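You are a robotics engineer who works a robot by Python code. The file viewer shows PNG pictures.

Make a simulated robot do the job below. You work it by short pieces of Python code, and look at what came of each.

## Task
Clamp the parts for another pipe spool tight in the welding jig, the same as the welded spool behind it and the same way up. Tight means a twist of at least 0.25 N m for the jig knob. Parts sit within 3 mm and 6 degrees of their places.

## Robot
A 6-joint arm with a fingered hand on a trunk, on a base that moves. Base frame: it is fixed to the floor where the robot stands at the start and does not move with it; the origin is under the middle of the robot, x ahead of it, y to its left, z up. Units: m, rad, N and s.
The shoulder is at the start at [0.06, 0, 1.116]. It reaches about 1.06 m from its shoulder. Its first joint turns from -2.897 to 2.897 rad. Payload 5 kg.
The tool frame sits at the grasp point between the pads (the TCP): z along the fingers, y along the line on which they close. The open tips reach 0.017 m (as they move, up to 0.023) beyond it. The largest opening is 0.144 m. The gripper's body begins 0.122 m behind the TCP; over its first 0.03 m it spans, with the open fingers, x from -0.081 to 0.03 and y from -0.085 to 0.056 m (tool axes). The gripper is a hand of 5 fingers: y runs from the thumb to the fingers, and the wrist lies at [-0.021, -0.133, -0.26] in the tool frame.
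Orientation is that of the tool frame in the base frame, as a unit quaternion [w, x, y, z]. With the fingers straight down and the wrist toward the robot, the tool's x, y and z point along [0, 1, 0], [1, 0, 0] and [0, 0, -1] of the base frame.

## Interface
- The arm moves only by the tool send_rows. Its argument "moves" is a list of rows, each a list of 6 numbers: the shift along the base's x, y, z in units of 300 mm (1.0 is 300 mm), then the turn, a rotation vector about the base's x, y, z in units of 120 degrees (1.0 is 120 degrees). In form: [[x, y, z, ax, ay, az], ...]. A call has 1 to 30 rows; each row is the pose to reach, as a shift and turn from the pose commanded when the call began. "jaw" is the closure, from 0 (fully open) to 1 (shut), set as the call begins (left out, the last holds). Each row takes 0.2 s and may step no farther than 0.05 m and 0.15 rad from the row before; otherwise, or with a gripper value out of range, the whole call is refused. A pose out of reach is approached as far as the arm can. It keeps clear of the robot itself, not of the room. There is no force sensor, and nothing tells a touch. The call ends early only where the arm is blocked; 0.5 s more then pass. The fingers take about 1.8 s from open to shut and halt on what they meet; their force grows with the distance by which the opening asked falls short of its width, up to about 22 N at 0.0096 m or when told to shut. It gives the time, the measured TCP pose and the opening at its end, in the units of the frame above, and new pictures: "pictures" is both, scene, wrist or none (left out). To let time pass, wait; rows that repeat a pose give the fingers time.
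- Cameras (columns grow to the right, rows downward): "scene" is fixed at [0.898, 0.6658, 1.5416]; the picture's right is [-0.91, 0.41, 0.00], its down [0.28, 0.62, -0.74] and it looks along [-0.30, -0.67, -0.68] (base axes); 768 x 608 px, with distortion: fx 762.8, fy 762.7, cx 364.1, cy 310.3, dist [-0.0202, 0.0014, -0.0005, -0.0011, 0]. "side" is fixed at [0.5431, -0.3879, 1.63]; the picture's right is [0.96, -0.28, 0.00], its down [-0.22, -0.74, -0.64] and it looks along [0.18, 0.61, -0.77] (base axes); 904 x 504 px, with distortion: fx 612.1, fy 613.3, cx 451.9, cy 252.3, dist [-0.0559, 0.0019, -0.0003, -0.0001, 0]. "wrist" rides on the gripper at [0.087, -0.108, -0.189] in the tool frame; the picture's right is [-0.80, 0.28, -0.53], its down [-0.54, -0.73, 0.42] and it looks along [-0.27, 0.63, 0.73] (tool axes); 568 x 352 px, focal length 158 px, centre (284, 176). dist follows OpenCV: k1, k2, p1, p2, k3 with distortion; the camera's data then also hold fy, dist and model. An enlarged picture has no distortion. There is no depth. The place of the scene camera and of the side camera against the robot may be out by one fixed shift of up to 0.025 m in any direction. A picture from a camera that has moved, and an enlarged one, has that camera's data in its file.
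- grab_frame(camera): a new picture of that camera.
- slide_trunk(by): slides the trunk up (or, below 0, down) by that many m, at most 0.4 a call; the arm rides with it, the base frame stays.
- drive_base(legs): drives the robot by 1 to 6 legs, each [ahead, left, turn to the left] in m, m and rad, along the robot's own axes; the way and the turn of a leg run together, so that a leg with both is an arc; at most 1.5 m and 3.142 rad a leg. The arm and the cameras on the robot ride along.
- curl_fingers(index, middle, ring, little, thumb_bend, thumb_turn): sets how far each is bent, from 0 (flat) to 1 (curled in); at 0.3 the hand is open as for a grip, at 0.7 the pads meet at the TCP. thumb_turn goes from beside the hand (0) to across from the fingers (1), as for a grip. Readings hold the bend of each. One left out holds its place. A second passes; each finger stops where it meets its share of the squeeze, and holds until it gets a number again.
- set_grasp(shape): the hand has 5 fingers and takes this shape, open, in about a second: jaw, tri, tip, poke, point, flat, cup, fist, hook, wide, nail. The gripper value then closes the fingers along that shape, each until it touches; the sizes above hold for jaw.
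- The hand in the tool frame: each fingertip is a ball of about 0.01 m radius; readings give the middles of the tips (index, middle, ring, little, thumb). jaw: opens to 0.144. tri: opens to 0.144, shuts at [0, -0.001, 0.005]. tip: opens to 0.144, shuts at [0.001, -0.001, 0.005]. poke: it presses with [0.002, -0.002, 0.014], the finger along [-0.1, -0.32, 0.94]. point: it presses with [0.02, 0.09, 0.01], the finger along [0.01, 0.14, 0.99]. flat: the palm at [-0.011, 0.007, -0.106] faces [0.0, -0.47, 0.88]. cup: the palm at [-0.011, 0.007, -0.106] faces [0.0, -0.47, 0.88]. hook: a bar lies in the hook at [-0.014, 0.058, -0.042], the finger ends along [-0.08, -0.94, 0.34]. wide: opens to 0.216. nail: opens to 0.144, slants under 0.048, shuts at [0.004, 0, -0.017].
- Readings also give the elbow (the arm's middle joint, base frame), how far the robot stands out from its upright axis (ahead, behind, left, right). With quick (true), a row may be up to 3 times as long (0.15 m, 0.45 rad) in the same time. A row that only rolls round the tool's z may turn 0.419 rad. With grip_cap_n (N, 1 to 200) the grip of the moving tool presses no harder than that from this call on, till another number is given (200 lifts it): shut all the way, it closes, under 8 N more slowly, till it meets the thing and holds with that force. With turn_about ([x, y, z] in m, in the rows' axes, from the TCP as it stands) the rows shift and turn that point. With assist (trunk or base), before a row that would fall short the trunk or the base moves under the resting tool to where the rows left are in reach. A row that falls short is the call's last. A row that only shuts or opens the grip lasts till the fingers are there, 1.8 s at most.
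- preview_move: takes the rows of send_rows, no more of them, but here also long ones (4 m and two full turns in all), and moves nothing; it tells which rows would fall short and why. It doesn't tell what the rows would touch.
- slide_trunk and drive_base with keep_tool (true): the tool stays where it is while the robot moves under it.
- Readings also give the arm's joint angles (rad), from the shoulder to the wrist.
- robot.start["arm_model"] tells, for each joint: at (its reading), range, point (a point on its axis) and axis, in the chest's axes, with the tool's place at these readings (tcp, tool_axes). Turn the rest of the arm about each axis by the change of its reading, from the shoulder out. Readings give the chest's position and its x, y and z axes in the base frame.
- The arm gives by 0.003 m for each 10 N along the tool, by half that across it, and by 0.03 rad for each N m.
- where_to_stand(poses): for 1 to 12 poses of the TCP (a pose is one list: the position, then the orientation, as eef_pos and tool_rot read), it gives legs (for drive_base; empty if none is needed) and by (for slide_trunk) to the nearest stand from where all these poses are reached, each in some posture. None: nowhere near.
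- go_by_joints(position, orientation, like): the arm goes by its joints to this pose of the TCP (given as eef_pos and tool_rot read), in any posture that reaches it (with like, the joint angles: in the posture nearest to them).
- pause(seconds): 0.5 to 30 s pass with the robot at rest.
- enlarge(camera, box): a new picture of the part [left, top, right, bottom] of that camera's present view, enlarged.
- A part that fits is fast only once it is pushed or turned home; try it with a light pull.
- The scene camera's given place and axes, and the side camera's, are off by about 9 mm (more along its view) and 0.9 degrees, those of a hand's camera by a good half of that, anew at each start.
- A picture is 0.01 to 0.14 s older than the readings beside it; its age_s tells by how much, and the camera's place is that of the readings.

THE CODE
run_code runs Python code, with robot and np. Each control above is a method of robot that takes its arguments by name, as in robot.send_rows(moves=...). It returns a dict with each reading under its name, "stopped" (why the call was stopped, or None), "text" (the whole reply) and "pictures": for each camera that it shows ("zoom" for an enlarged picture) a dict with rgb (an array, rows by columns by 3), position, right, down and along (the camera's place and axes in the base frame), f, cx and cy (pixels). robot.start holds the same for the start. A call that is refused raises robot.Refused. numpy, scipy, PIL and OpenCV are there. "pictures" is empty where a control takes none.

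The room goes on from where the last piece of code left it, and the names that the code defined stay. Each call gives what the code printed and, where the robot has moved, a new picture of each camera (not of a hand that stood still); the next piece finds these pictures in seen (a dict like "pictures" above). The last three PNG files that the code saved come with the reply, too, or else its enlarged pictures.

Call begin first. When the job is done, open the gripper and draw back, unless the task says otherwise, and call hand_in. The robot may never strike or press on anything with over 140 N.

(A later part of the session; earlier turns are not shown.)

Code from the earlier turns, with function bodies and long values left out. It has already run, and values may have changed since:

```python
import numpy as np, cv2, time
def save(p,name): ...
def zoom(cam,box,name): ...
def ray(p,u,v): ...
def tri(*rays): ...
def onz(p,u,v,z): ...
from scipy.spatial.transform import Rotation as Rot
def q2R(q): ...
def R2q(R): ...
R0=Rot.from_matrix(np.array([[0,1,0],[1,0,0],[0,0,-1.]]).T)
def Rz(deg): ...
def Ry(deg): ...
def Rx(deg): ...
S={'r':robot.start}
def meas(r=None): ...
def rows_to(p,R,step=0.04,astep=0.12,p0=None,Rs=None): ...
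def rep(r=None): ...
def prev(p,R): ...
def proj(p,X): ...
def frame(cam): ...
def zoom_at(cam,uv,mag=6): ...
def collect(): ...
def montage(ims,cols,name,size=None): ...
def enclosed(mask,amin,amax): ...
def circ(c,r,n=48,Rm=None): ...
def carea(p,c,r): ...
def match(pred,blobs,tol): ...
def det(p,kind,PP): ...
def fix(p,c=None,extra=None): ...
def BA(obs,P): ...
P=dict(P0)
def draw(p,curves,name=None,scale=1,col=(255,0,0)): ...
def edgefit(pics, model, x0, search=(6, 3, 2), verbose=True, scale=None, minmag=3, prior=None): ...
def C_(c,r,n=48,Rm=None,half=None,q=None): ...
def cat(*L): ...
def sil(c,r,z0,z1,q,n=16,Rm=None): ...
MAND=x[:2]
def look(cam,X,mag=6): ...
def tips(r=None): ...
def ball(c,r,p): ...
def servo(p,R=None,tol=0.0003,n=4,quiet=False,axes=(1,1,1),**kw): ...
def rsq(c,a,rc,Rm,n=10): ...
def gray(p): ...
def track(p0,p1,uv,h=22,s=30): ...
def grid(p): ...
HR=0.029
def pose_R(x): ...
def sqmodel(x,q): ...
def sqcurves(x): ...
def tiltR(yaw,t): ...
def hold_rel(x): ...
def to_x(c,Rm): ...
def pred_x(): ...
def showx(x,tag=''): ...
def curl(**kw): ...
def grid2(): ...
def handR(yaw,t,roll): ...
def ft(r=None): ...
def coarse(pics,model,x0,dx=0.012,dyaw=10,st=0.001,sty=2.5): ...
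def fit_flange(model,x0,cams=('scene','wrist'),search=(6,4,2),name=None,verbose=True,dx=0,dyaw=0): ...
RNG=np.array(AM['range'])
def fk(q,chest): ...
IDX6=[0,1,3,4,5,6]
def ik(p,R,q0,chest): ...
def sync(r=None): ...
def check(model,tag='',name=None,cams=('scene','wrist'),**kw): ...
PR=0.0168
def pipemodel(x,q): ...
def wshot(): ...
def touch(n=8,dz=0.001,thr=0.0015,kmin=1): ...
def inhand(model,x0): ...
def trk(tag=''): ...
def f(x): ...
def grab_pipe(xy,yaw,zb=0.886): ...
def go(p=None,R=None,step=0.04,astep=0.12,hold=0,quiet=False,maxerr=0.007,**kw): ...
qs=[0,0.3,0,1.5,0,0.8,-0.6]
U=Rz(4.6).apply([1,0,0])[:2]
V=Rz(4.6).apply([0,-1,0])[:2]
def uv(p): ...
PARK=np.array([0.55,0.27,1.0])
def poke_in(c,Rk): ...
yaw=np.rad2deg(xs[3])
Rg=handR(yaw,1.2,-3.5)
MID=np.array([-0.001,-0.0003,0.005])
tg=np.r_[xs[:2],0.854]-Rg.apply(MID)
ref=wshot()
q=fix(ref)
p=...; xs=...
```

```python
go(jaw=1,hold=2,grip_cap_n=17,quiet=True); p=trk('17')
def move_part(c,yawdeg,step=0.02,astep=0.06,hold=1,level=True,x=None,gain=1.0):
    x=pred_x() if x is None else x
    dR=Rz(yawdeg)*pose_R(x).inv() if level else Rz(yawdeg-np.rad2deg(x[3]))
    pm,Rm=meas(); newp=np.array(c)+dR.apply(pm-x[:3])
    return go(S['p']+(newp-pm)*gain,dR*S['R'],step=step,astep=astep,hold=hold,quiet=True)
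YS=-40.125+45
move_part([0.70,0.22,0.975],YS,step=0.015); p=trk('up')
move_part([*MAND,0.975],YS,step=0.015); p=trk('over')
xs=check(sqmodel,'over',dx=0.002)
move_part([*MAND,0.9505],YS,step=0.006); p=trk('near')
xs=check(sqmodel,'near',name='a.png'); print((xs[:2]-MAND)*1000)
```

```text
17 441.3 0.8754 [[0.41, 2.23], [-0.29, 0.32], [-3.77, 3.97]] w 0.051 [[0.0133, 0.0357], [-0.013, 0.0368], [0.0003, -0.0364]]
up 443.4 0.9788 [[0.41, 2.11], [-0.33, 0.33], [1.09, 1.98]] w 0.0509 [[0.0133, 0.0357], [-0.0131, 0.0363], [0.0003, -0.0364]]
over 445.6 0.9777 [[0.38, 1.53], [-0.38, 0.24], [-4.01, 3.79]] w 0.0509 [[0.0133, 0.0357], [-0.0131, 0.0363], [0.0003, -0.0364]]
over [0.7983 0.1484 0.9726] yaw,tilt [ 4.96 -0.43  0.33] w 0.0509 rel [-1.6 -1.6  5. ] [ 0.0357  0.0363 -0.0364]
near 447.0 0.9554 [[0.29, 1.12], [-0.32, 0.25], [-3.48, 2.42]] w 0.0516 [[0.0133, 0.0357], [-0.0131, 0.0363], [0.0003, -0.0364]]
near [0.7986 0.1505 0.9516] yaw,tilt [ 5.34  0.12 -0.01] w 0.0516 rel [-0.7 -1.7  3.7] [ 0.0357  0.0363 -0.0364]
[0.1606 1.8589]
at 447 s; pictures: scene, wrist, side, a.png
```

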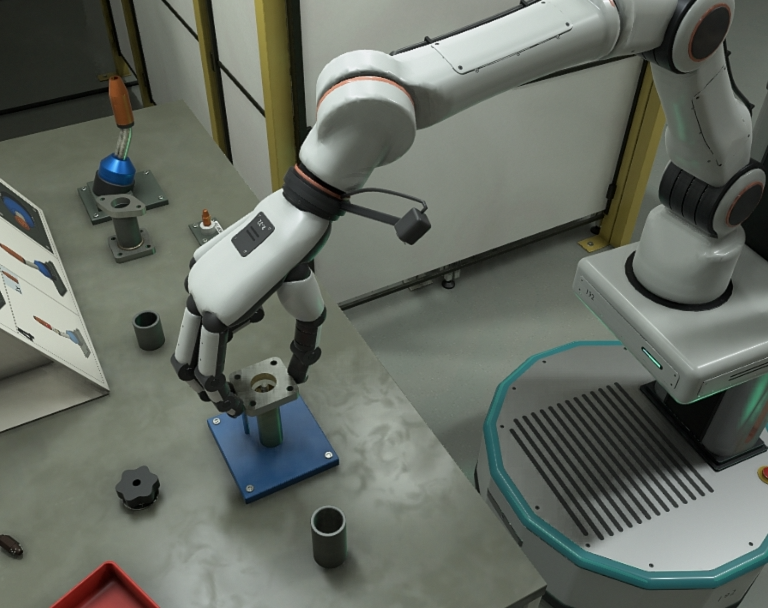

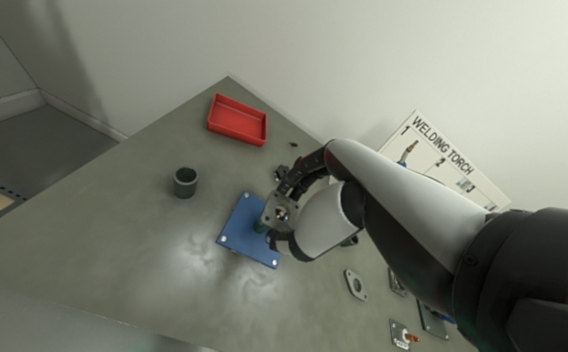

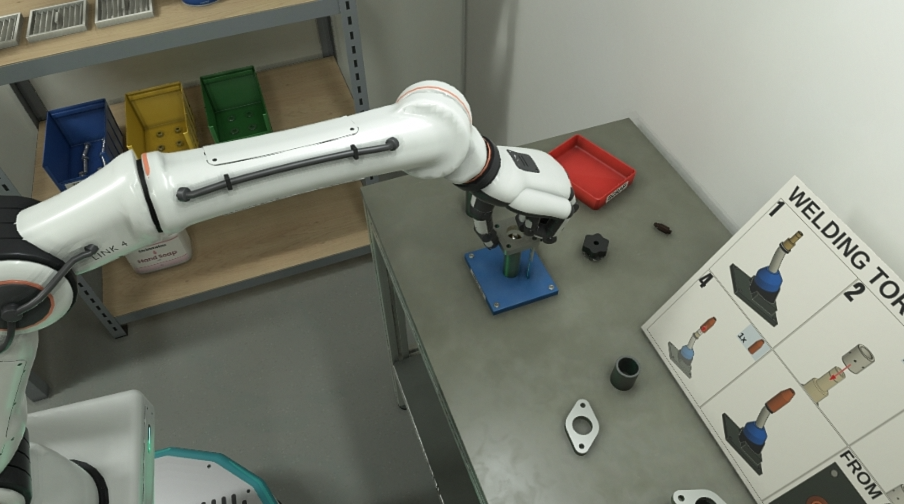

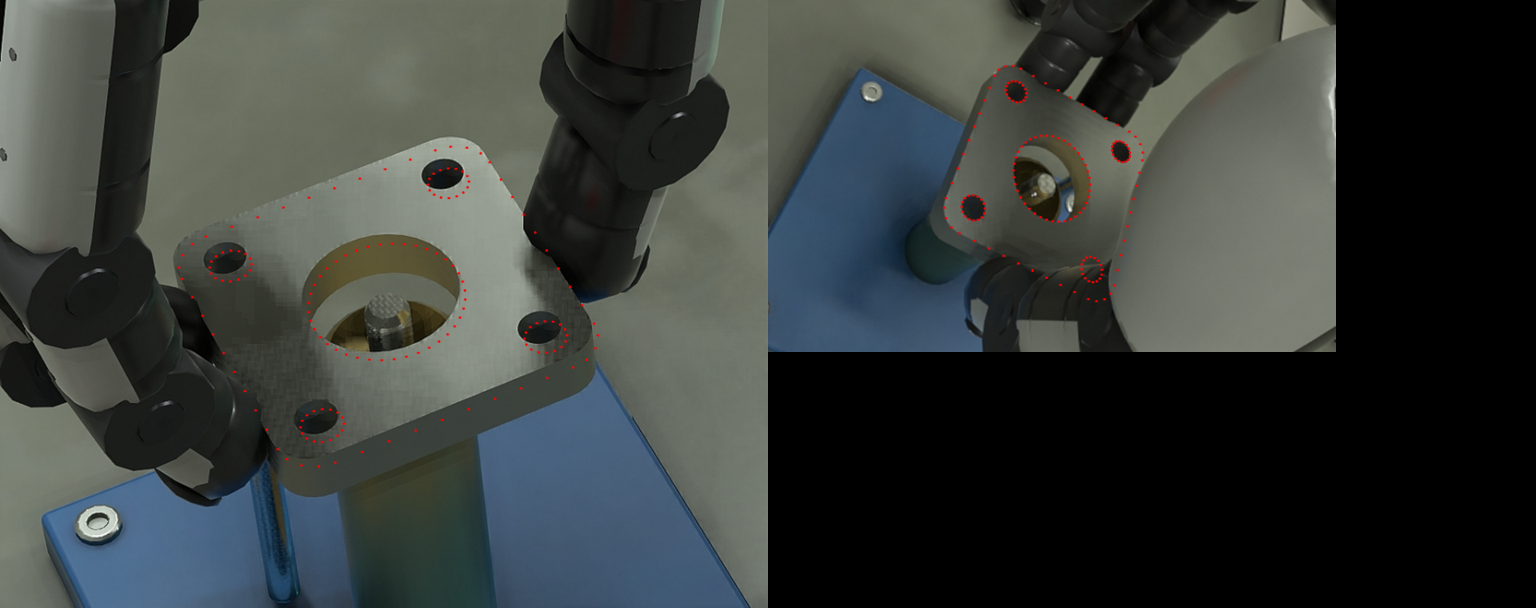

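```python
def fit_fixed(model,x0,name=None,dx=0.003,verbose=True,cams=('scene','side')):
    pics=[look(c,x0[:3],6) for c in cams]; x=np.array(x0,float)
    x=coarse(pics[:1],model,x,dx,0,st=0.0005)
    sc=np.r_[[0.001]*3,[0.02]*(len(x0)-3)]
    x=edgefit(pics[:1],model,x,search=(5,3,2),scale=sc,verbose=False)
    # slide along the first camera's ray to match the second
    q0=fix(pics[0]); d=x[:3]-q0['position']; d/=np.linalg.norm(d); best=None
    if len(pics)>1:
        q=fix(pics[1]); g=cv2.GaussianBlur(np.asarray(pics[1]['rgb']).astype(np.float32).mean(2),(0,0),1.2); gx,gy=cv2.Sobel(g,cv2.CV_32F,1,0)/8,cv2.Sobel(g,cv2.CV_32F,0,1)/8
        s0=(x0[2]-x[2])/d[2]
        for s in s0+np.arange(-0.008,0.008,0.0002):
            y=x.copy(); y[:3]+=d*s; Pn,T,vis=model(y,q); Pn,T=Pn[vis],T[vis]; u=proj(q,Pn); t=proj(q,Pn+T*1e-4)-u; t/=np.linalg.norm(t,axis=1)[:,None]+1e-12; u=u.astype(np.float32)[None]
            a=cv2.remap(gx,u[...,0],u[...,1],cv2.INTER_LINEAR)[0]; b=cv2.remap(gy,u[...,0],u[...,1],cv2.INTER_LINEAR)[0]
            v=np.minimum(abs(a*t[:,1]-b*t[:,0]),4).sum()-0.5*np.minimum(abs(a*t[:,0]+b*t[:,1]),4).sum()
            if best is None or v>best[0]: best=(v,y)
        x=edgefit(pics,model,best[1],search=(3,2),scale=sc,verbose=verbose,minmag=2)
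    if name: montage([draw(p,[model(x,fix(p))[0]]) for p in pics],len(pics),name)
    return x,pics
xs,pics=fit_fixed(sqmodel,xs,name='a.png'); showx(xs); print((xs[:2]-MAND)*1000); hold_rel(xs); print(S['rel'][0])
```

```text
fit n 258 med 0.28 inl 0.9
 [0.7992 0.1494 0.953 ] yaw,tilt [5.29 0.07 0.63] w 0.0516
[0.8079 0.7233]
[-0.0018 -0.0011  0.0023]
at 447 s; pictures: a.png
```

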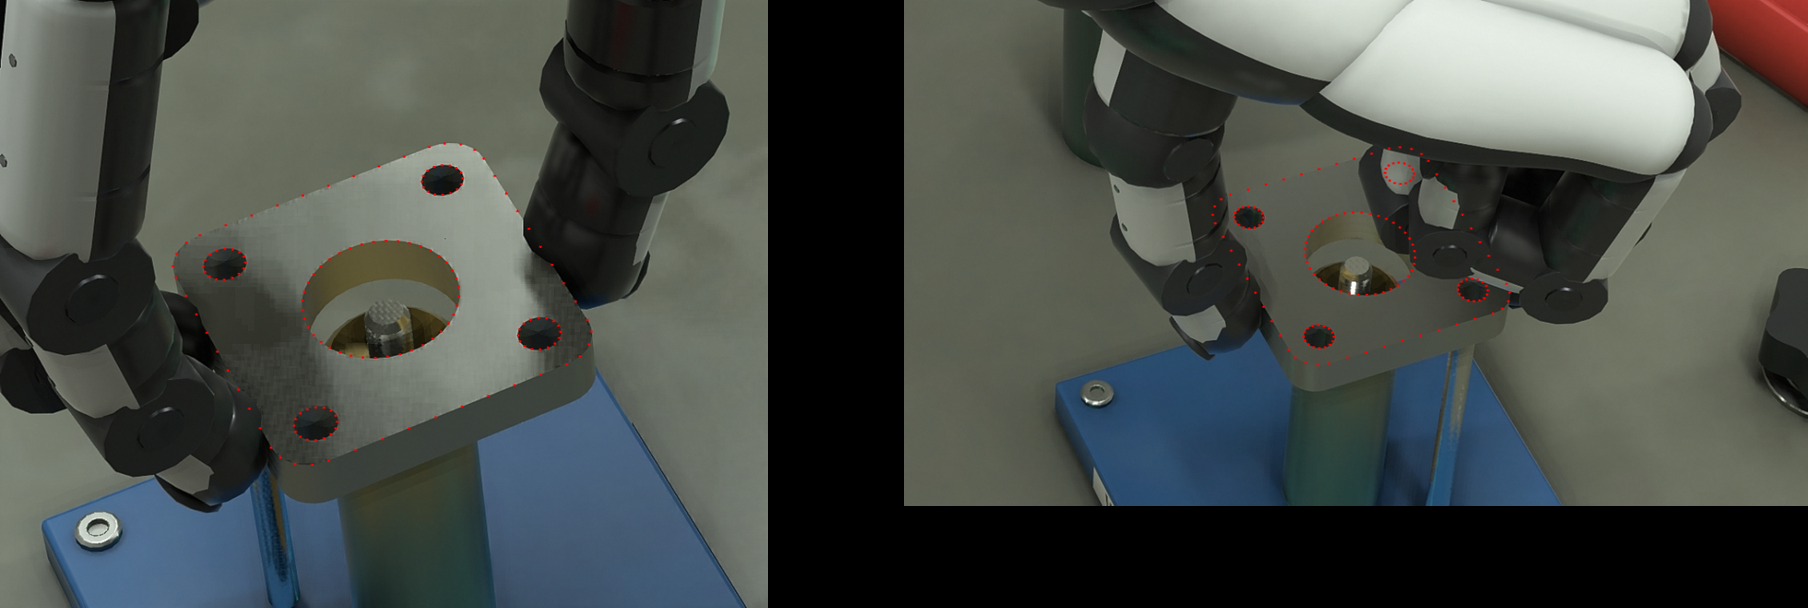

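```python
def step_in(model,x,dz,yawdeg,gain=0.7,name=None,level=False):
    e=np.r_[(MAND-x[:2])*gain,-dz]; dy=(yawdeg-np.rad2deg(x[3]))*gain
    dR=Rz(dy)
    if level: dR=dR*Rot.from_rotvec([-x[4]*gain,-x[5]*gain,0])
    pm,_=meas(); go(S['p']+e+dR.apply(pm-x[:3])-(pm-x[:3]),dR*S['R'],step=0.003,hold=1,quiet=True)
    x0=pred_x(); x,pics=fit_fixed(model,x0,name=name,verbose=False); hold_rel(x)
    print('z %.4f'%x[2],'xy err',np.round((x[:2]-MAND)*1000,2),'yaw err %.2f'%(np.rad2deg(x[3])-yawdeg),'tilt',np.round(np.rad2deg(x[4:]),1),'arm err',np.round((meas()[0]-S['p'])*1000,1),'rel',np.round(S['rel'][0]*1000,1),'w',S['r']['width'])
    return x
for dz in (0.002,0.001,0.0015,0.0015,0.002):
    xs=step_in(sqmodel,xs,dz,YS,name='a.png')
    if (meas()[0]-S['p'])[2]>0.003 or np.abs(xs[4:]).max()>0.05: break
```

```text
z 0.9505 xy err [0.28 1.19] yaw err -0.11 tilt [0.  0.7] arm err [ 0.7 -1.  -0.4] rel [ 1.4 -0.9  1.9] w 0.0516
z 0.9499 xy err [0.45 0.15] yaw err -0.08 tilt [-0.   0.7] arm err [0.4 1.8 0.9] rel [-1.7 -0.5  2.6] w 0.0516
z 0.9479 xy err [-0.23 -0.49] yaw err -0.07 tilt [-0.   0.7] arm err [1.1 0.7 0.5] rel [-1.1 -1.5  2.7] w 0.0516
z 0.9465 xy err [0.8  0.31] yaw err -0.05 tilt [-0.   0.7] arm err [ 1.3  0.3 -0.1] rel [-0.2 -0.8  2.1] w 0.0516
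z 0.9452 xy err [-0.28  0.02] yaw err -0.14 tilt [-0.2  0.7] arm err [ 0.3  0.9 -0.1] rel [-0.9 -0.3  1.4] w 0.0517
at 450 s; pictures: scene, wrist, side, a.png
```

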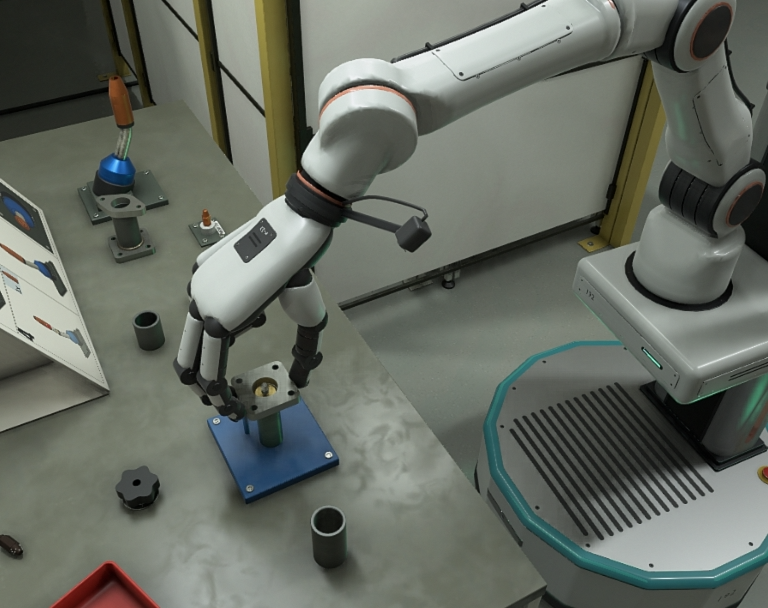

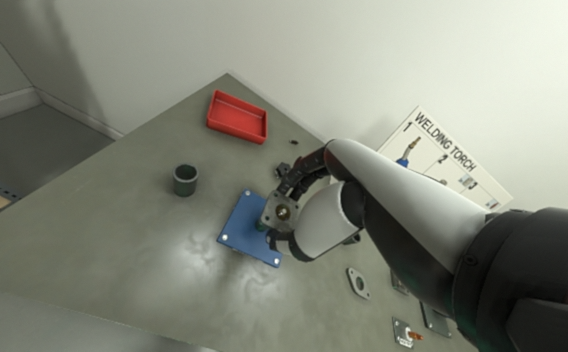

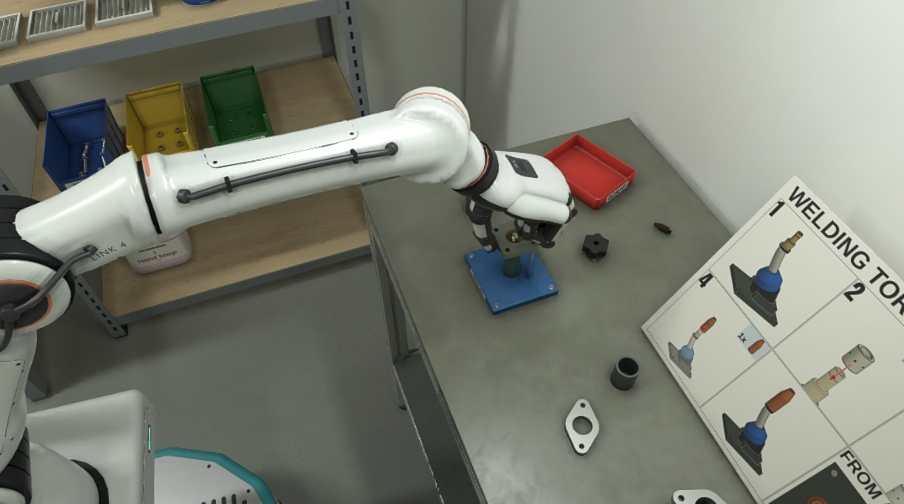

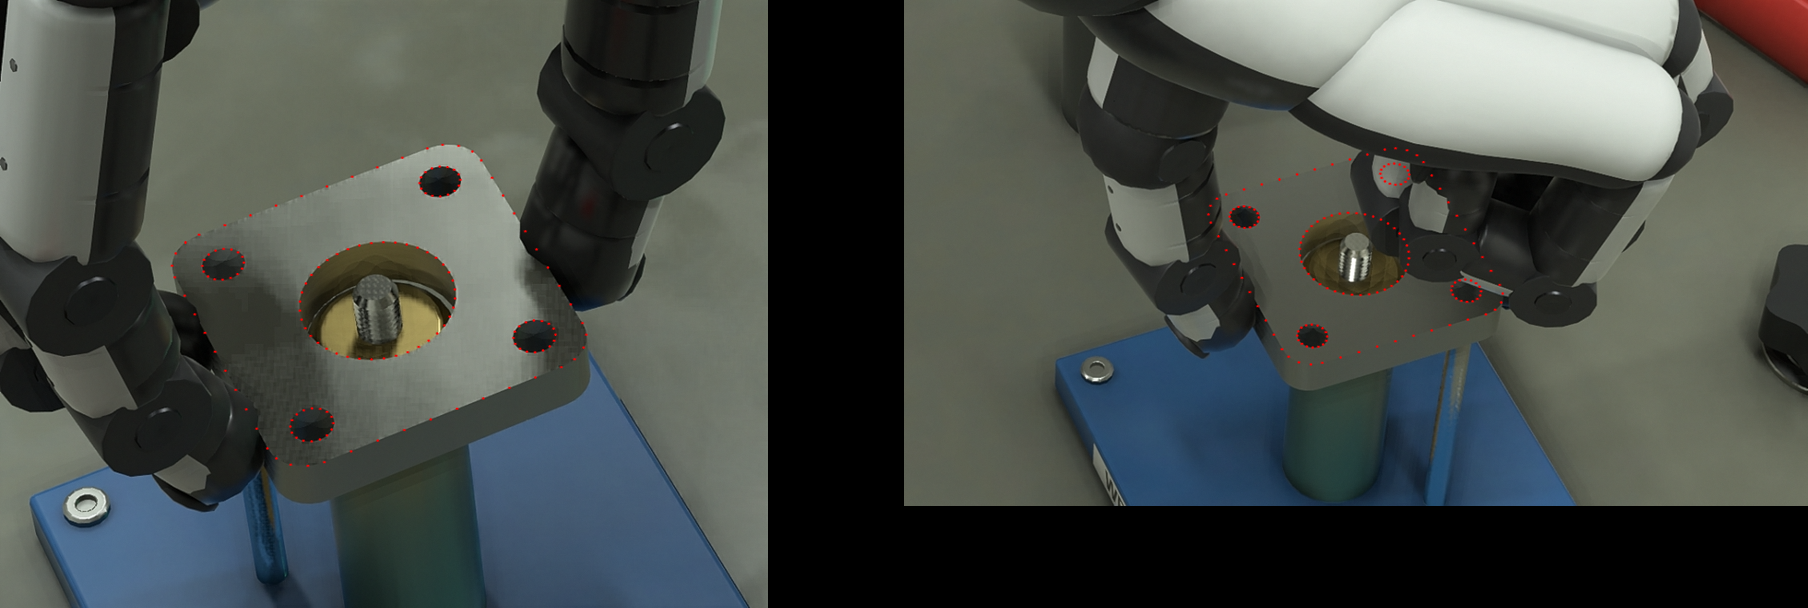

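```python
for dz in (0.003,0.004,0.005,0.006,0.008,0.008):
    z0=xs[2]; xs=step_in(sqmodel,xs,dz,YS,gain=0.5,name='a.png')
    if z0-xs[2]<dz-0.002 or np.abs(xs[4:]).max()>0.05: break
```

```text
z 0.9421 xy err [-0.25 -0.06] yaw err -0.21 tilt [0.  0.8] arm err [0.9 1.  0.3] rel [-1.  -1.1  1.9] w 0.0517
z 0.9378 xy err [ 0.12 -0.07] yaw err 0.29 tilt [-0.2  0.8] arm err [0.  1.3 0.2] rel [-1.4  0.   2. ] w 0.0521
z 0.9321 xy err [ 0.56 -0.13] yaw err 0.27 tilt [-0.2  0.9] arm err [ 1.4  0.5 -0.8] rel [-0.7 -0.8  1.8] w 0.0521
z 0.9267 xy err [-0.3   0.25] yaw err -0.83 tilt [-0.3  0.8] arm err [0.4 0.5 0.8] rel [-0.4 -0.3  2.8] w 0.0517
z 0.9186 xy err [-0.18 -0.18] yaw err -0.43 tilt [0.2 0.5] arm err [ 0.  -0.1 -0.9] rel [-0.1  0.   1.2] w 0.0517
z 0.9105 xy err [-0.35 -0.05] yaw err 0.36 tilt [0.2 0.4] arm err [0.1 0.3 0.4] rel [-0.5 -0.4  2.6] w 0.0515
at 455 s; pictures: scene, wrist, side, a.png
```

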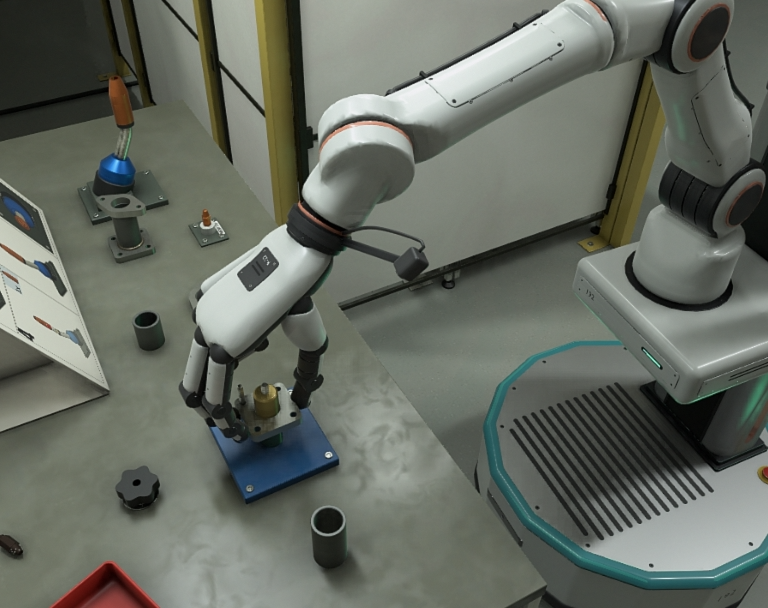

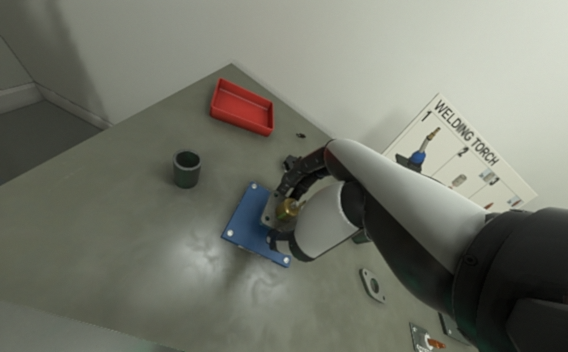

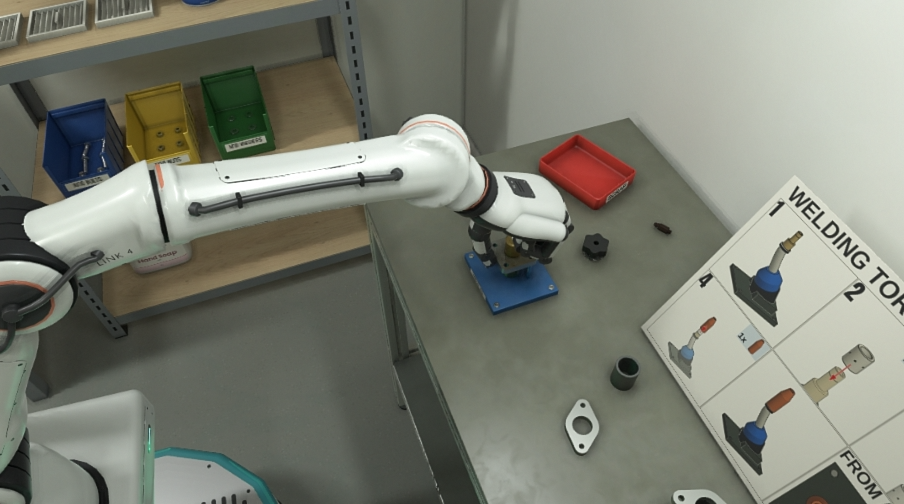

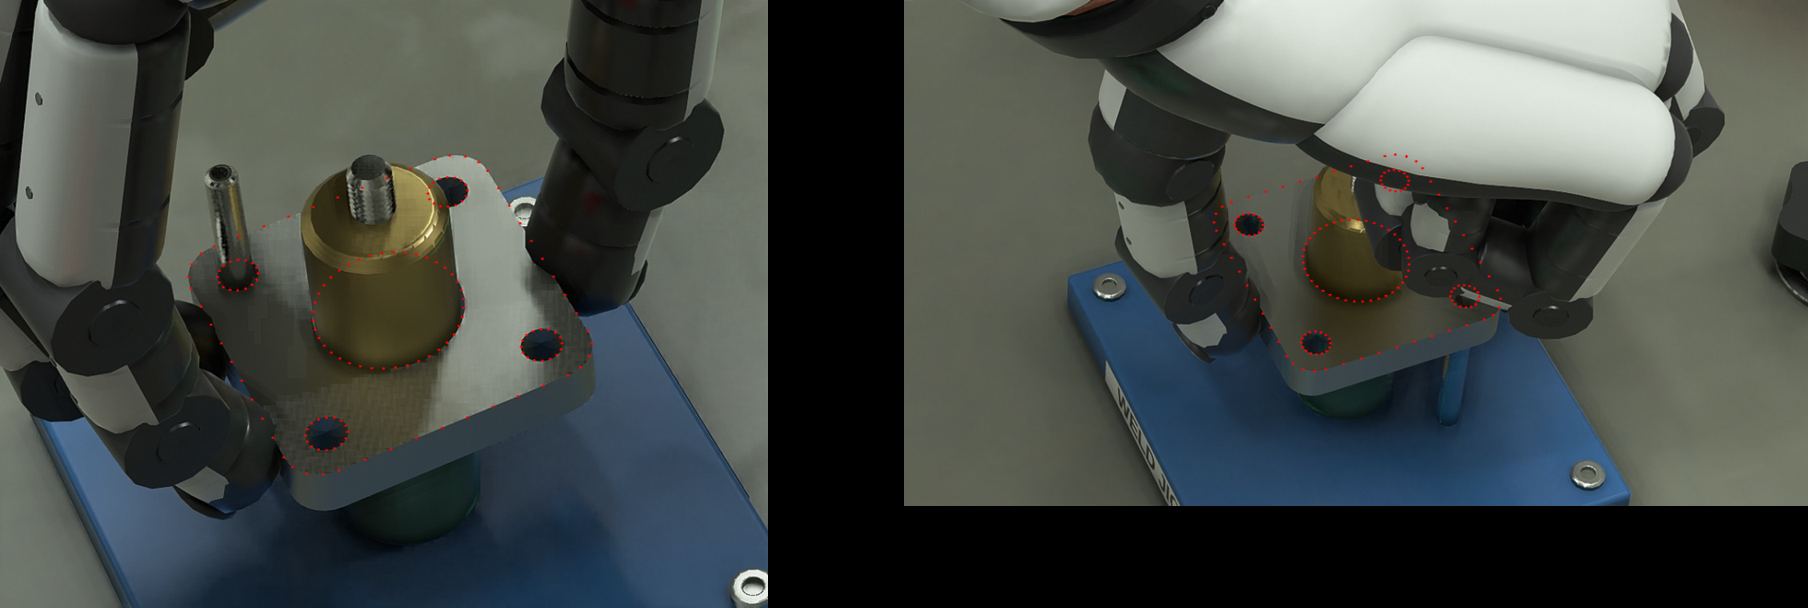

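```python
for dz in (0.006,0.006,0.006,0.005,0.005,0.003):
    z0=xs[2]; xs=step_in(sqmodel,xs,dz,YS,gain=0.4,name='a.png')
    if z0-xs[2]<dz-0.002 or np.abs(xs[4:]).max()>0.05: break
rep(); ft()
```

```text
z 0.9048 xy err [-0.37 -0.1 ] yaw err 0.25 tilt [0.1 0.4] arm err [ 0.2  0.3 -0.3] rel [-0.5 -0.6  1.5] w 0.0514
z 0.8982 xy err [-0.42  0.34] yaw err 0.24 tilt [0.2 0.3] arm err [-0.1  0.8 -0.4] rel [-0.7 -0.6  2.1] w 0.0514
z 0.8926 xy err [-0.38 -0.03] yaw err 0.28 tilt [0.2 0.3] arm err [-0.9  0.3  0. ] rel [-0.4  0.2  2.1] w 0.0514
z 0.8878 xy err [-0.35  0.11] yaw err 0.23 tilt [0.2 0.3] arm err [0.3 0.7 0.2] rel [-0.6 -1.2  2.1] w 0.0514
z 0.8821 xy err [ 0.14 -0.05] yaw err -0.21 tilt [0.1 0.4] arm err [ 1.   0.8 -0.5] rel [-0.8 -1.5  2.1] w 0.0514
z 0.8797 xy err [-0.21  0.37] yaw err -0.21 tilt [0.2 0.3] arm err [0.8 2.3 0.4] rel [-1.9 -1.8  2.3] w 0.0514
t 459.8 pos [0.7998 0.1509 0.8821] err mm [0.8 2.3 0.4] rot err deg [ 0.38  0.34 -0.21] w 0.0514 stop None
w 0.0514 [0.55, 0.55, 1.0, 1.0, 0.55, 1.0] [[0.0126, 0.0363, 0.006], [-0.0132, 0.0363, 0.006], [0.0007, -0.0385, 0.0038]]
at 460 s; pictures: scene, wrist, side, a.png
```

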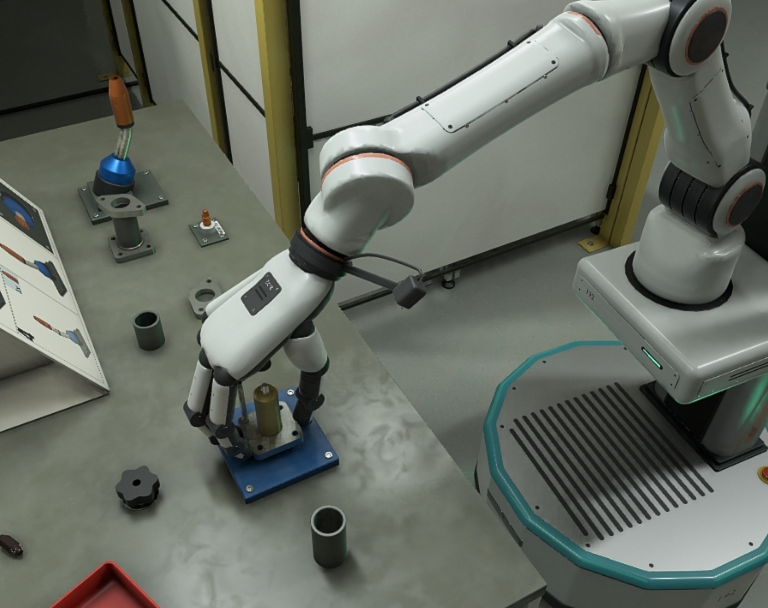

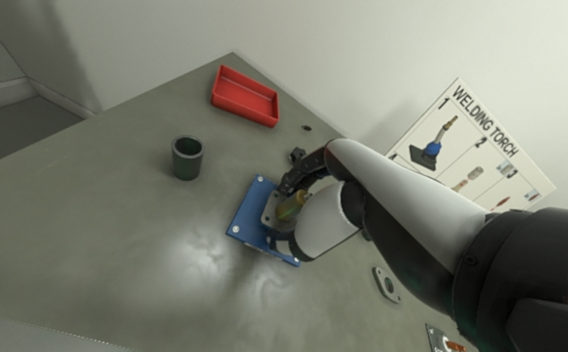

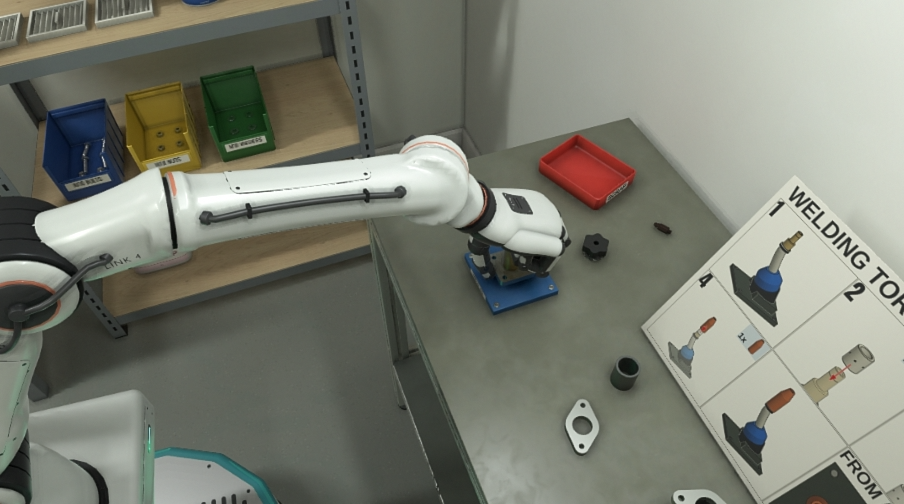

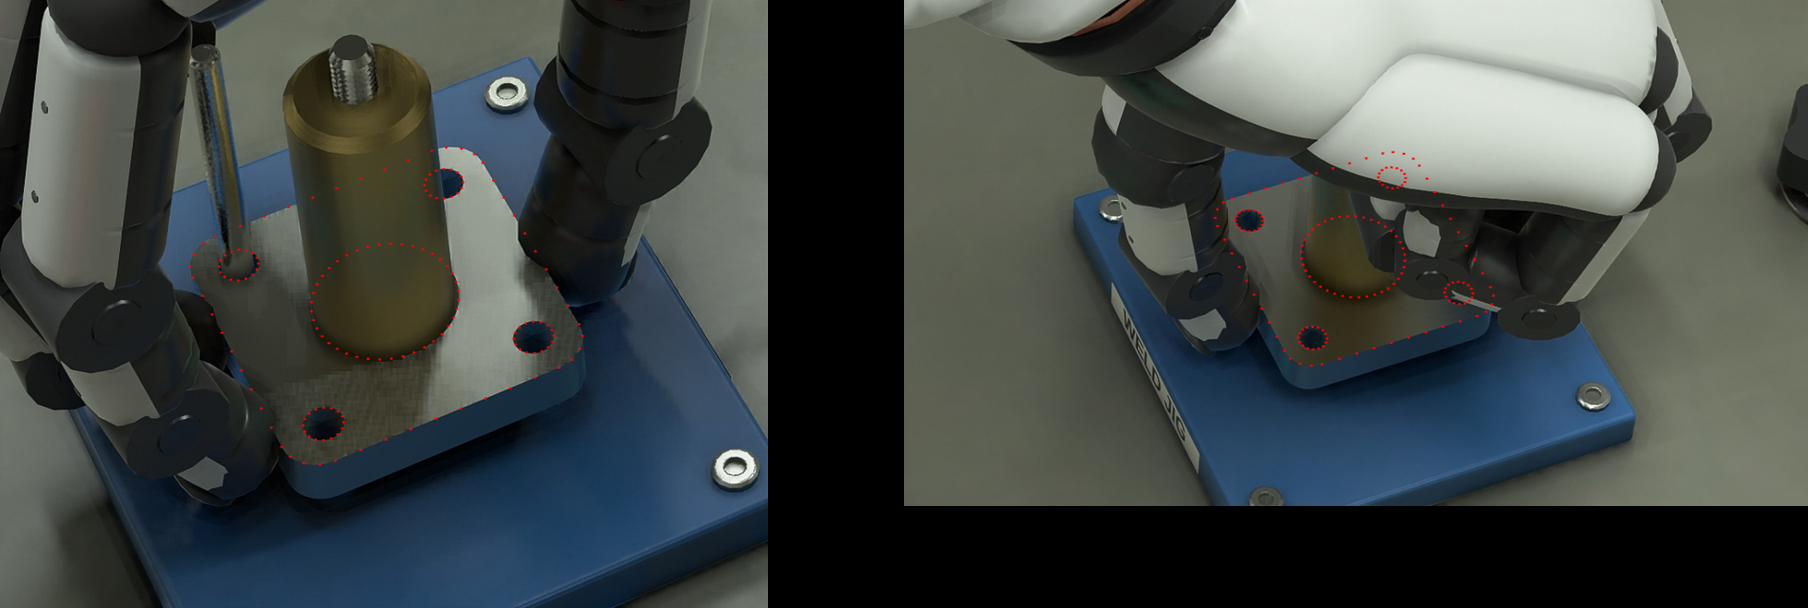

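```python
go(S['p']+[0,0,-0.002],hold=1)
go(jaw=1,hold=4,grip_cap_n=1,quiet=True); ft()
go(jaw=0.59,hold=3,quiet=True); go(jaw=0.52,hold=2,quiet=True); ft()
go(S['p']+[0,0,0.105],step=0.012,quiet=True); go([0.62,0.1,1.05],quiet=True)
xs,pics=fit_fixed(sqmodel,np.r_[MAND,0.869,np.deg2rad(YS),0,0],name='a.png'); showx(xs)
```

```text
t 460.5 pos [0.7984 0.1493 0.8805] err mm [-0.6  0.7  0.8] rot err deg [ 0.38  0.34 -0.21] w 0.0514 stop None
w 0.0554 [0.55, 0.55, 0.97, 0.98, 0.55, 1.0] [[0.0111, 0.037, 0.0057], [-0.0122, 0.0374, 0.0053], [0.0003, -0.0392, 0.0038]]
w 0.068 [0.51, 0.51, 0.95, 0.96, 0.51, 1.0] [[0.012, 0.0439, 0.0056], [-0.0123, 0.0455, 0.0066], [-0.0001, -0.0461, 0.0028]]
  fit n 232 med 0.25 inl 0.96
 [0.7982 0.149  0.8698] yaw,tilt [ 4.1  -0.03  0.06] w 0.0681
at 468 s; pictures: scene, wrist, side, a.png
```

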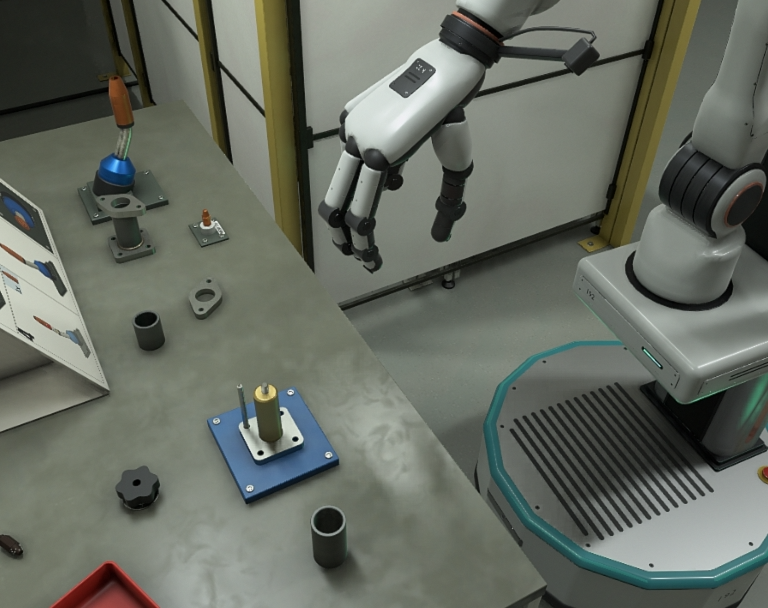

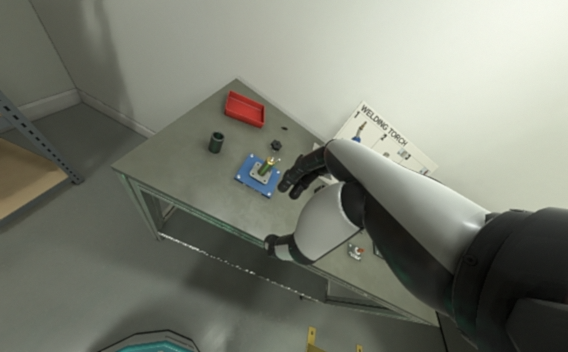

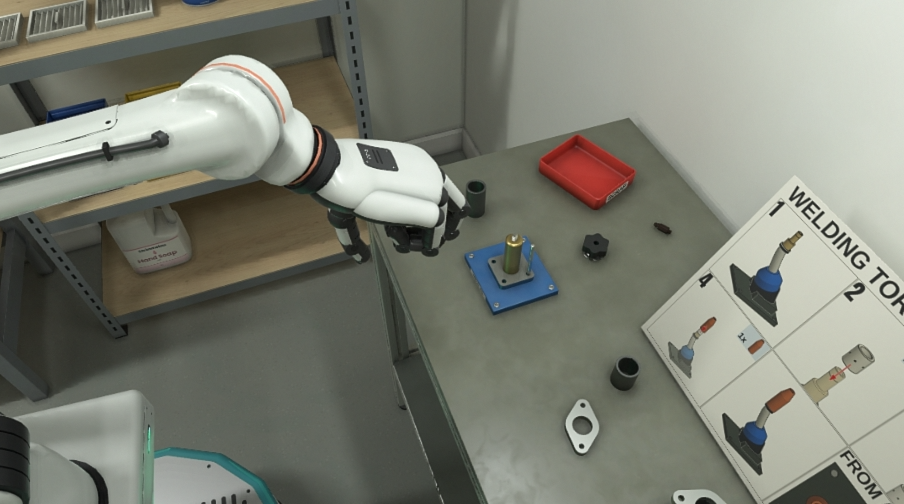

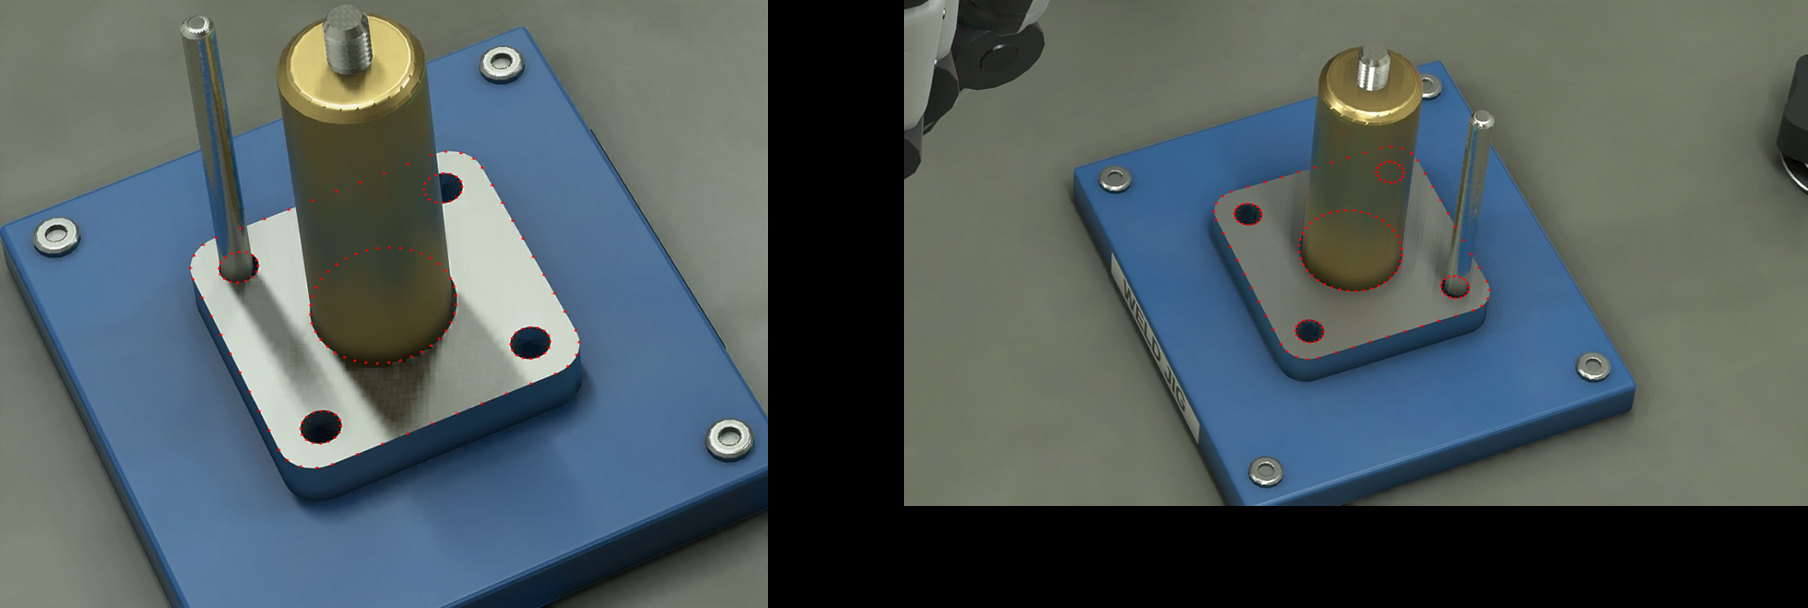

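```python
def yaw_range(ch,p,t=1.2):
    out=[]
    q0,e,sv=ik(np.array(p),tiltR(10,t),qs,ch)
    for sgn in(1,-1):
        q=q0.copy(); y=10; ms=sv
        while abs(y)<200:
            q2,e,s=ik(np.array(p),tiltR(y+sgn*10,t),q,ch)
            if e>1e-4 or s<0.045 or np.any(q2[IDX6]<RNG[IDX6,0]+0.1) or np.any(q2[IDX6]>RNG[IDX6,1]-0.1): break
            q=q2; y+=sgn*10
        out.append(y)
    return out,round(sv,3)
for dx in (0.1,0.15,0.2):
    for dz in (-0.3,-0.2,-0.1):
        ch=np.array([0.002+dx,0,1.116+dz]); L=[]
        for nm,p,R in (('corner',[0.622,0.40,0.86],tiltR(50,1)),('pipehi45',[0.798,0.149,1.02],tiltR(45,1)),('pipe',[0.79,0.30,1.02],tiltR(45,1)),('knob',[0.947,0.157,0.95],R0),('drag',[0.68,-0.05,0.865],tiltR(20,12))):
            q,e,sv=ik(np.array(p),R,qs,ch); L.append('%s %.3f'%(nm,sv if e<1e-4 else -1))
        print(dx,dz,yaw_range(ch,[0.798,0.149,0.968]),L)
```

```text
0.1 -0.3 ([70, -60], np.float64(0.091)) ['corner 0.093', 'pipehi45 0.065', 'pipe 0.052', 'knob -1.000', 'drag 0.087']
0.1 -0.2 ([90, -80], np.float64(0.097)) ['corner 0.067', 'pipehi45 0.091', 'pipe 0.083', 'knob 0.060', 'drag 0.072']
0.1 -0.1 ([110, -90], np.float64(0.069)) ['corner 0.038', 'pipehi45 0.099', 'pipe 0.093', 'knob 0.077', 'drag 0.061']
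0.15 -0.3 ([90, -70], np.float64(0.102)) ['corner 0.087', 'pipehi45 0.084', 'pipe 0.074', 'knob 0.056', 'drag 0.088']
0.15 -0.2 ([110, -90], np.float64(0.09)) ['corner 0.060', 'pipehi45 0.103', 'pipe 0.096', 'knob 0.081', 'drag 0.076']
0.15 -0.1 ([120, -110], np.float64(0.063)) ['corner 0.031', 'pipehi45 0.103', 'pipe 0.094', 'knob 0.085', 'drag 0.065']
0.2 -0.3 ([110, -80], np.float64(0.107)) ['corner 0.082', 'pipehi45 0.097', 'pipe 0.089', 'knob 0.078', 'drag 0.088']
0.2 -0.2 ([120, -100], np.float64(0.084)) ['corner 0.055', 'pipehi45 0.112', 'pipe 0.105', 'knob 0.093', 'drag 0.079']
0.2 -0.1 ([120, -120], np.float64(0.058)) ['corner 0.024', 'pipehi45 0.101', 'pipe 0.088', 'knob 0.079', 'drag -1.000']
at 468 s; pictures: none, as the robot has not moved
```

```python
go([0.55,0.05,1.05],tiltR(10,1.2),quiet=True)
sync(robot.drive_base(legs=[[0.15,0,0]])); print(S['r']['text'])
def wrist_offset():
    p=look('wrist',[0.798,0.149,0.87],3.5); d=det(fix(p),'jig',P); 
    return {n:np.round((onz(fix(p),*uv,P[n][2])-P[n])[:2]*1000,1).tolist() for n,uv in d.items()}
print(wrist_offset())
xp,pics=fit_fixed(pipemodel,np.r_[0.79,0.30,0.908,0,0],name='a.png'); print(xp)
```

```text
time_s: 471.3
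eef_pos: [0.7007, 0.0501, 1.0507]
tool_rot: [0.003, 0.644, 0.765, 0.009]
width: 0.0681
shape: tri
bend: [0.51, 0.51, 0.95, 0.96, 0.51, 1.0]
fingertips: [[0.012, 0.0439, 0.0056], [-0.0123, 0.0455, 0.0066], [-0.0352, -0.0098, -0.0786], [-0.0517, -0.0123, -0.0879], [-0.0001, -0.0461, 0.0028]]
joint angles: [-0.01, -0.258, 0.0, 1.824, -0.162, 1.08, -0.494]
elbow: [0.1568, -0.0024, 1.2667]
trunk travel left (down, up): [-0.325, 0.265]
robot x, y, heading: [0.1524, 0.0028, 0.002]
stands out: [0.646, 0.319, 0.319, 0.319]
chest position: [0.1508, 0.0009, 0.9149]
chest axes: [[1.0, 0.0, -0.0005], [0.0, 1.0, -0.0005], [0.0005, 0.0005, 1.0]]
{'j2': [-0.1, 0.7], 'j3': [0.0, 1.2], 'j4': [0.3, 1.0]}
  fit n 104 med 0.38 inl 0.91
[ 0.7876  0.2989  0.9068 -0.0043  0.0016]
at 471 s; pictures: scene, wrist, side, a.png
```

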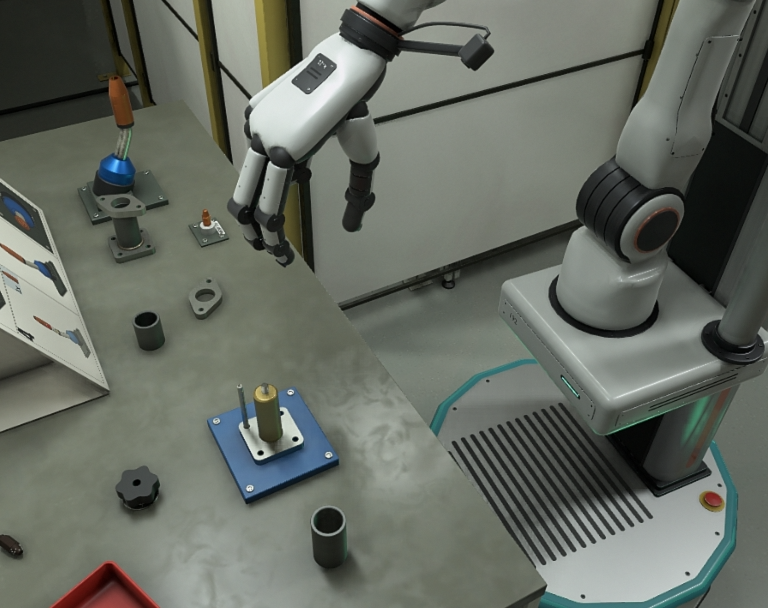

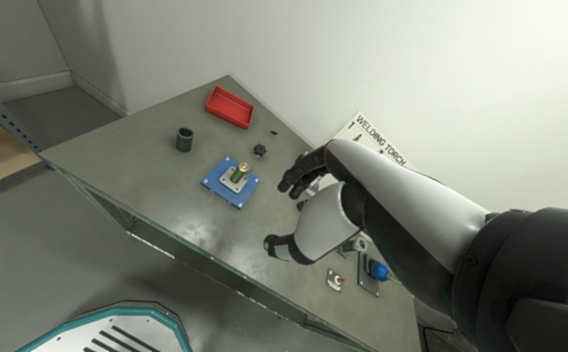

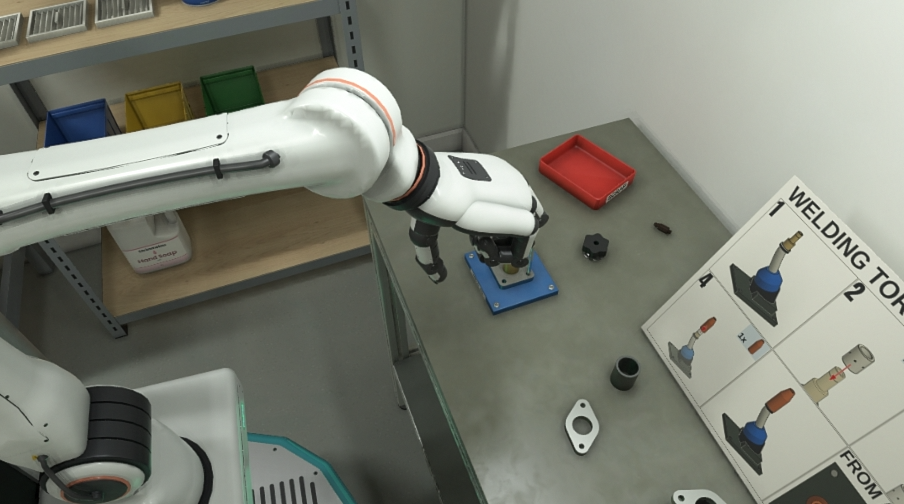

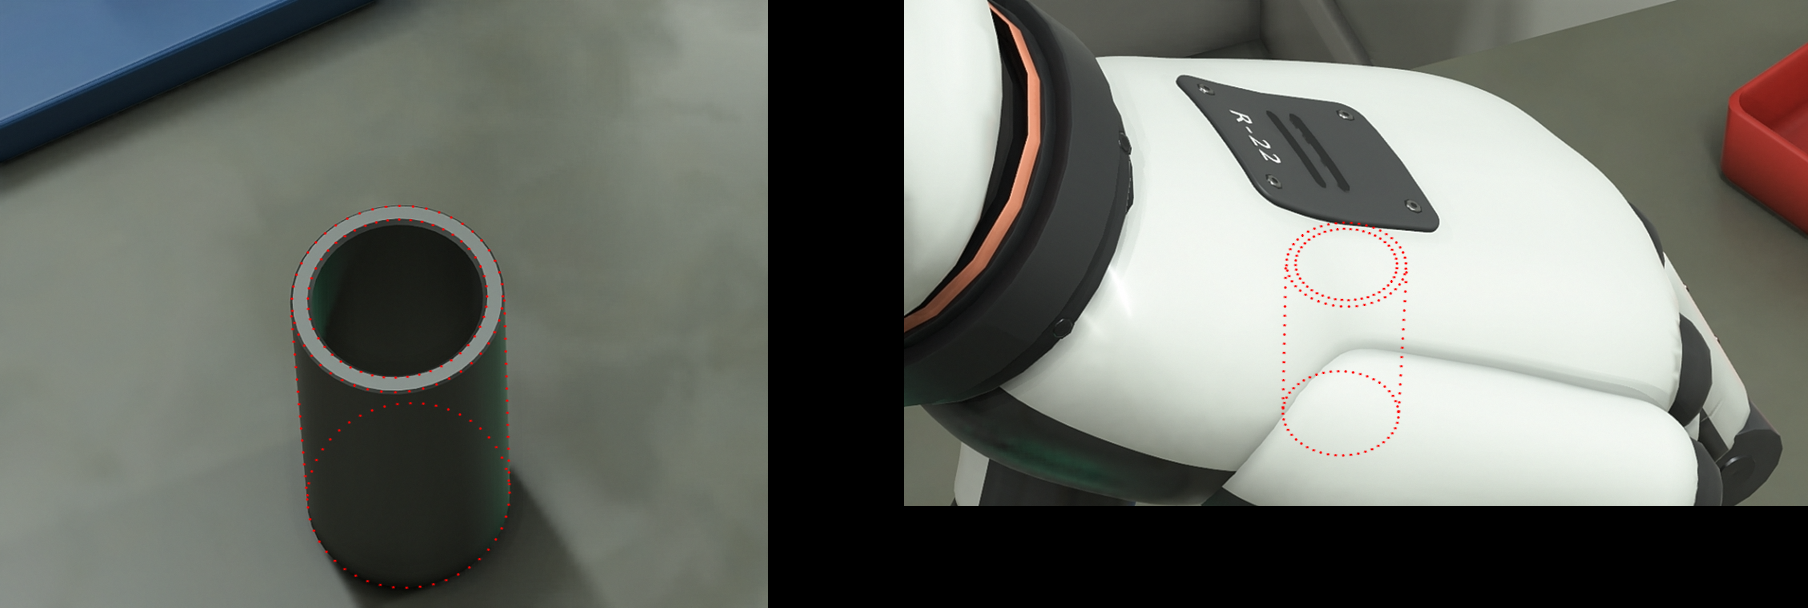

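```python
grab_pipe([0.7878,0.2996],0,zb=0.893)
xp=np.r_[0.7878,0.2996,0.908,0,0]
def prel(x): return np.r_[x[:3],0,x[3:]]
def pipe6(x,q): return pipemodel(np.r_[x[:3],x[4:6]],q)
def pipeb(x,q):   # pose of the pipe's LOWER end
    Rm=Rot.from_rotvec([x[3],x[4],0]); c=np.array(x[:3]); ax=Rm.apply([0,0,1.])
    return cat(sil(c,PR,0.002,0.058,q,Rm=Rm),C_(c,PR-0.0001,Rm=Rm,half=1,q=q),C_(c+ax*0.06,0.0141,Rm=Rm,half=1,q=q),C_(c+ax*0.06,PR-0.0002,Rm=Rm,half=-1,q=q))
hold_rel(np.r_[xp[:2],0.848,0,0,0])
go(S['p']+[0,0,0.11],step=0.015,quiet=True)
move_part([*MAND,0.958],np.rad2deg(pred_x()[3]),step=0.02); ft()
x0=pred_x(); xb,pics=fit_fixed(pipeb,np.r_[x0[:3],x0[4:]],name='a.png'); print(xb[:3],np.rad2deg(xb[3:]),(xb[:2]-MAND)*1000)
```

```text
servo [0.7843 0.3003 0.9479] err [-1.4  0.7 -1.6] [ 0.16  0.07 -0.16]
t 476.9 pos [0.7853 0.2992 0.8974] err mm [-0.1 -0.1 -2.2] rot err deg [-0.16  0.36 -0.  ] w 0.0576 stop None
t 481.3 pos [0.7852 0.2993 0.8975] err mm [-0.2  0.  -2.1] rot err deg [-0.16  0.36 -0.  ] w 0.0267 stop None
w 0.0267 [0.62, 0.63, 1.0, 1.0, 0.63, 1.0] [[0.0125, 0.0234, 0.006], [-0.0127, 0.023, 0.0051], [0.0008, -0.0232, 0.0041]]
w 0.0258 [0.63, 0.63, 1.0, 1.0, 0.63, 1.0] [[0.0132, 0.0217, 0.0068], [-0.0117, 0.0232, 0.005], [0.0003, -0.0242, 0.0041]]
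  fit n 155 med 0.41 inl 0.81
[0.7959 0.1458 0.9577] [-1.0209 -0.2771] [-2.525  -2.8989]
at 486 s; pictures: scene, wrist, side, a.png
```

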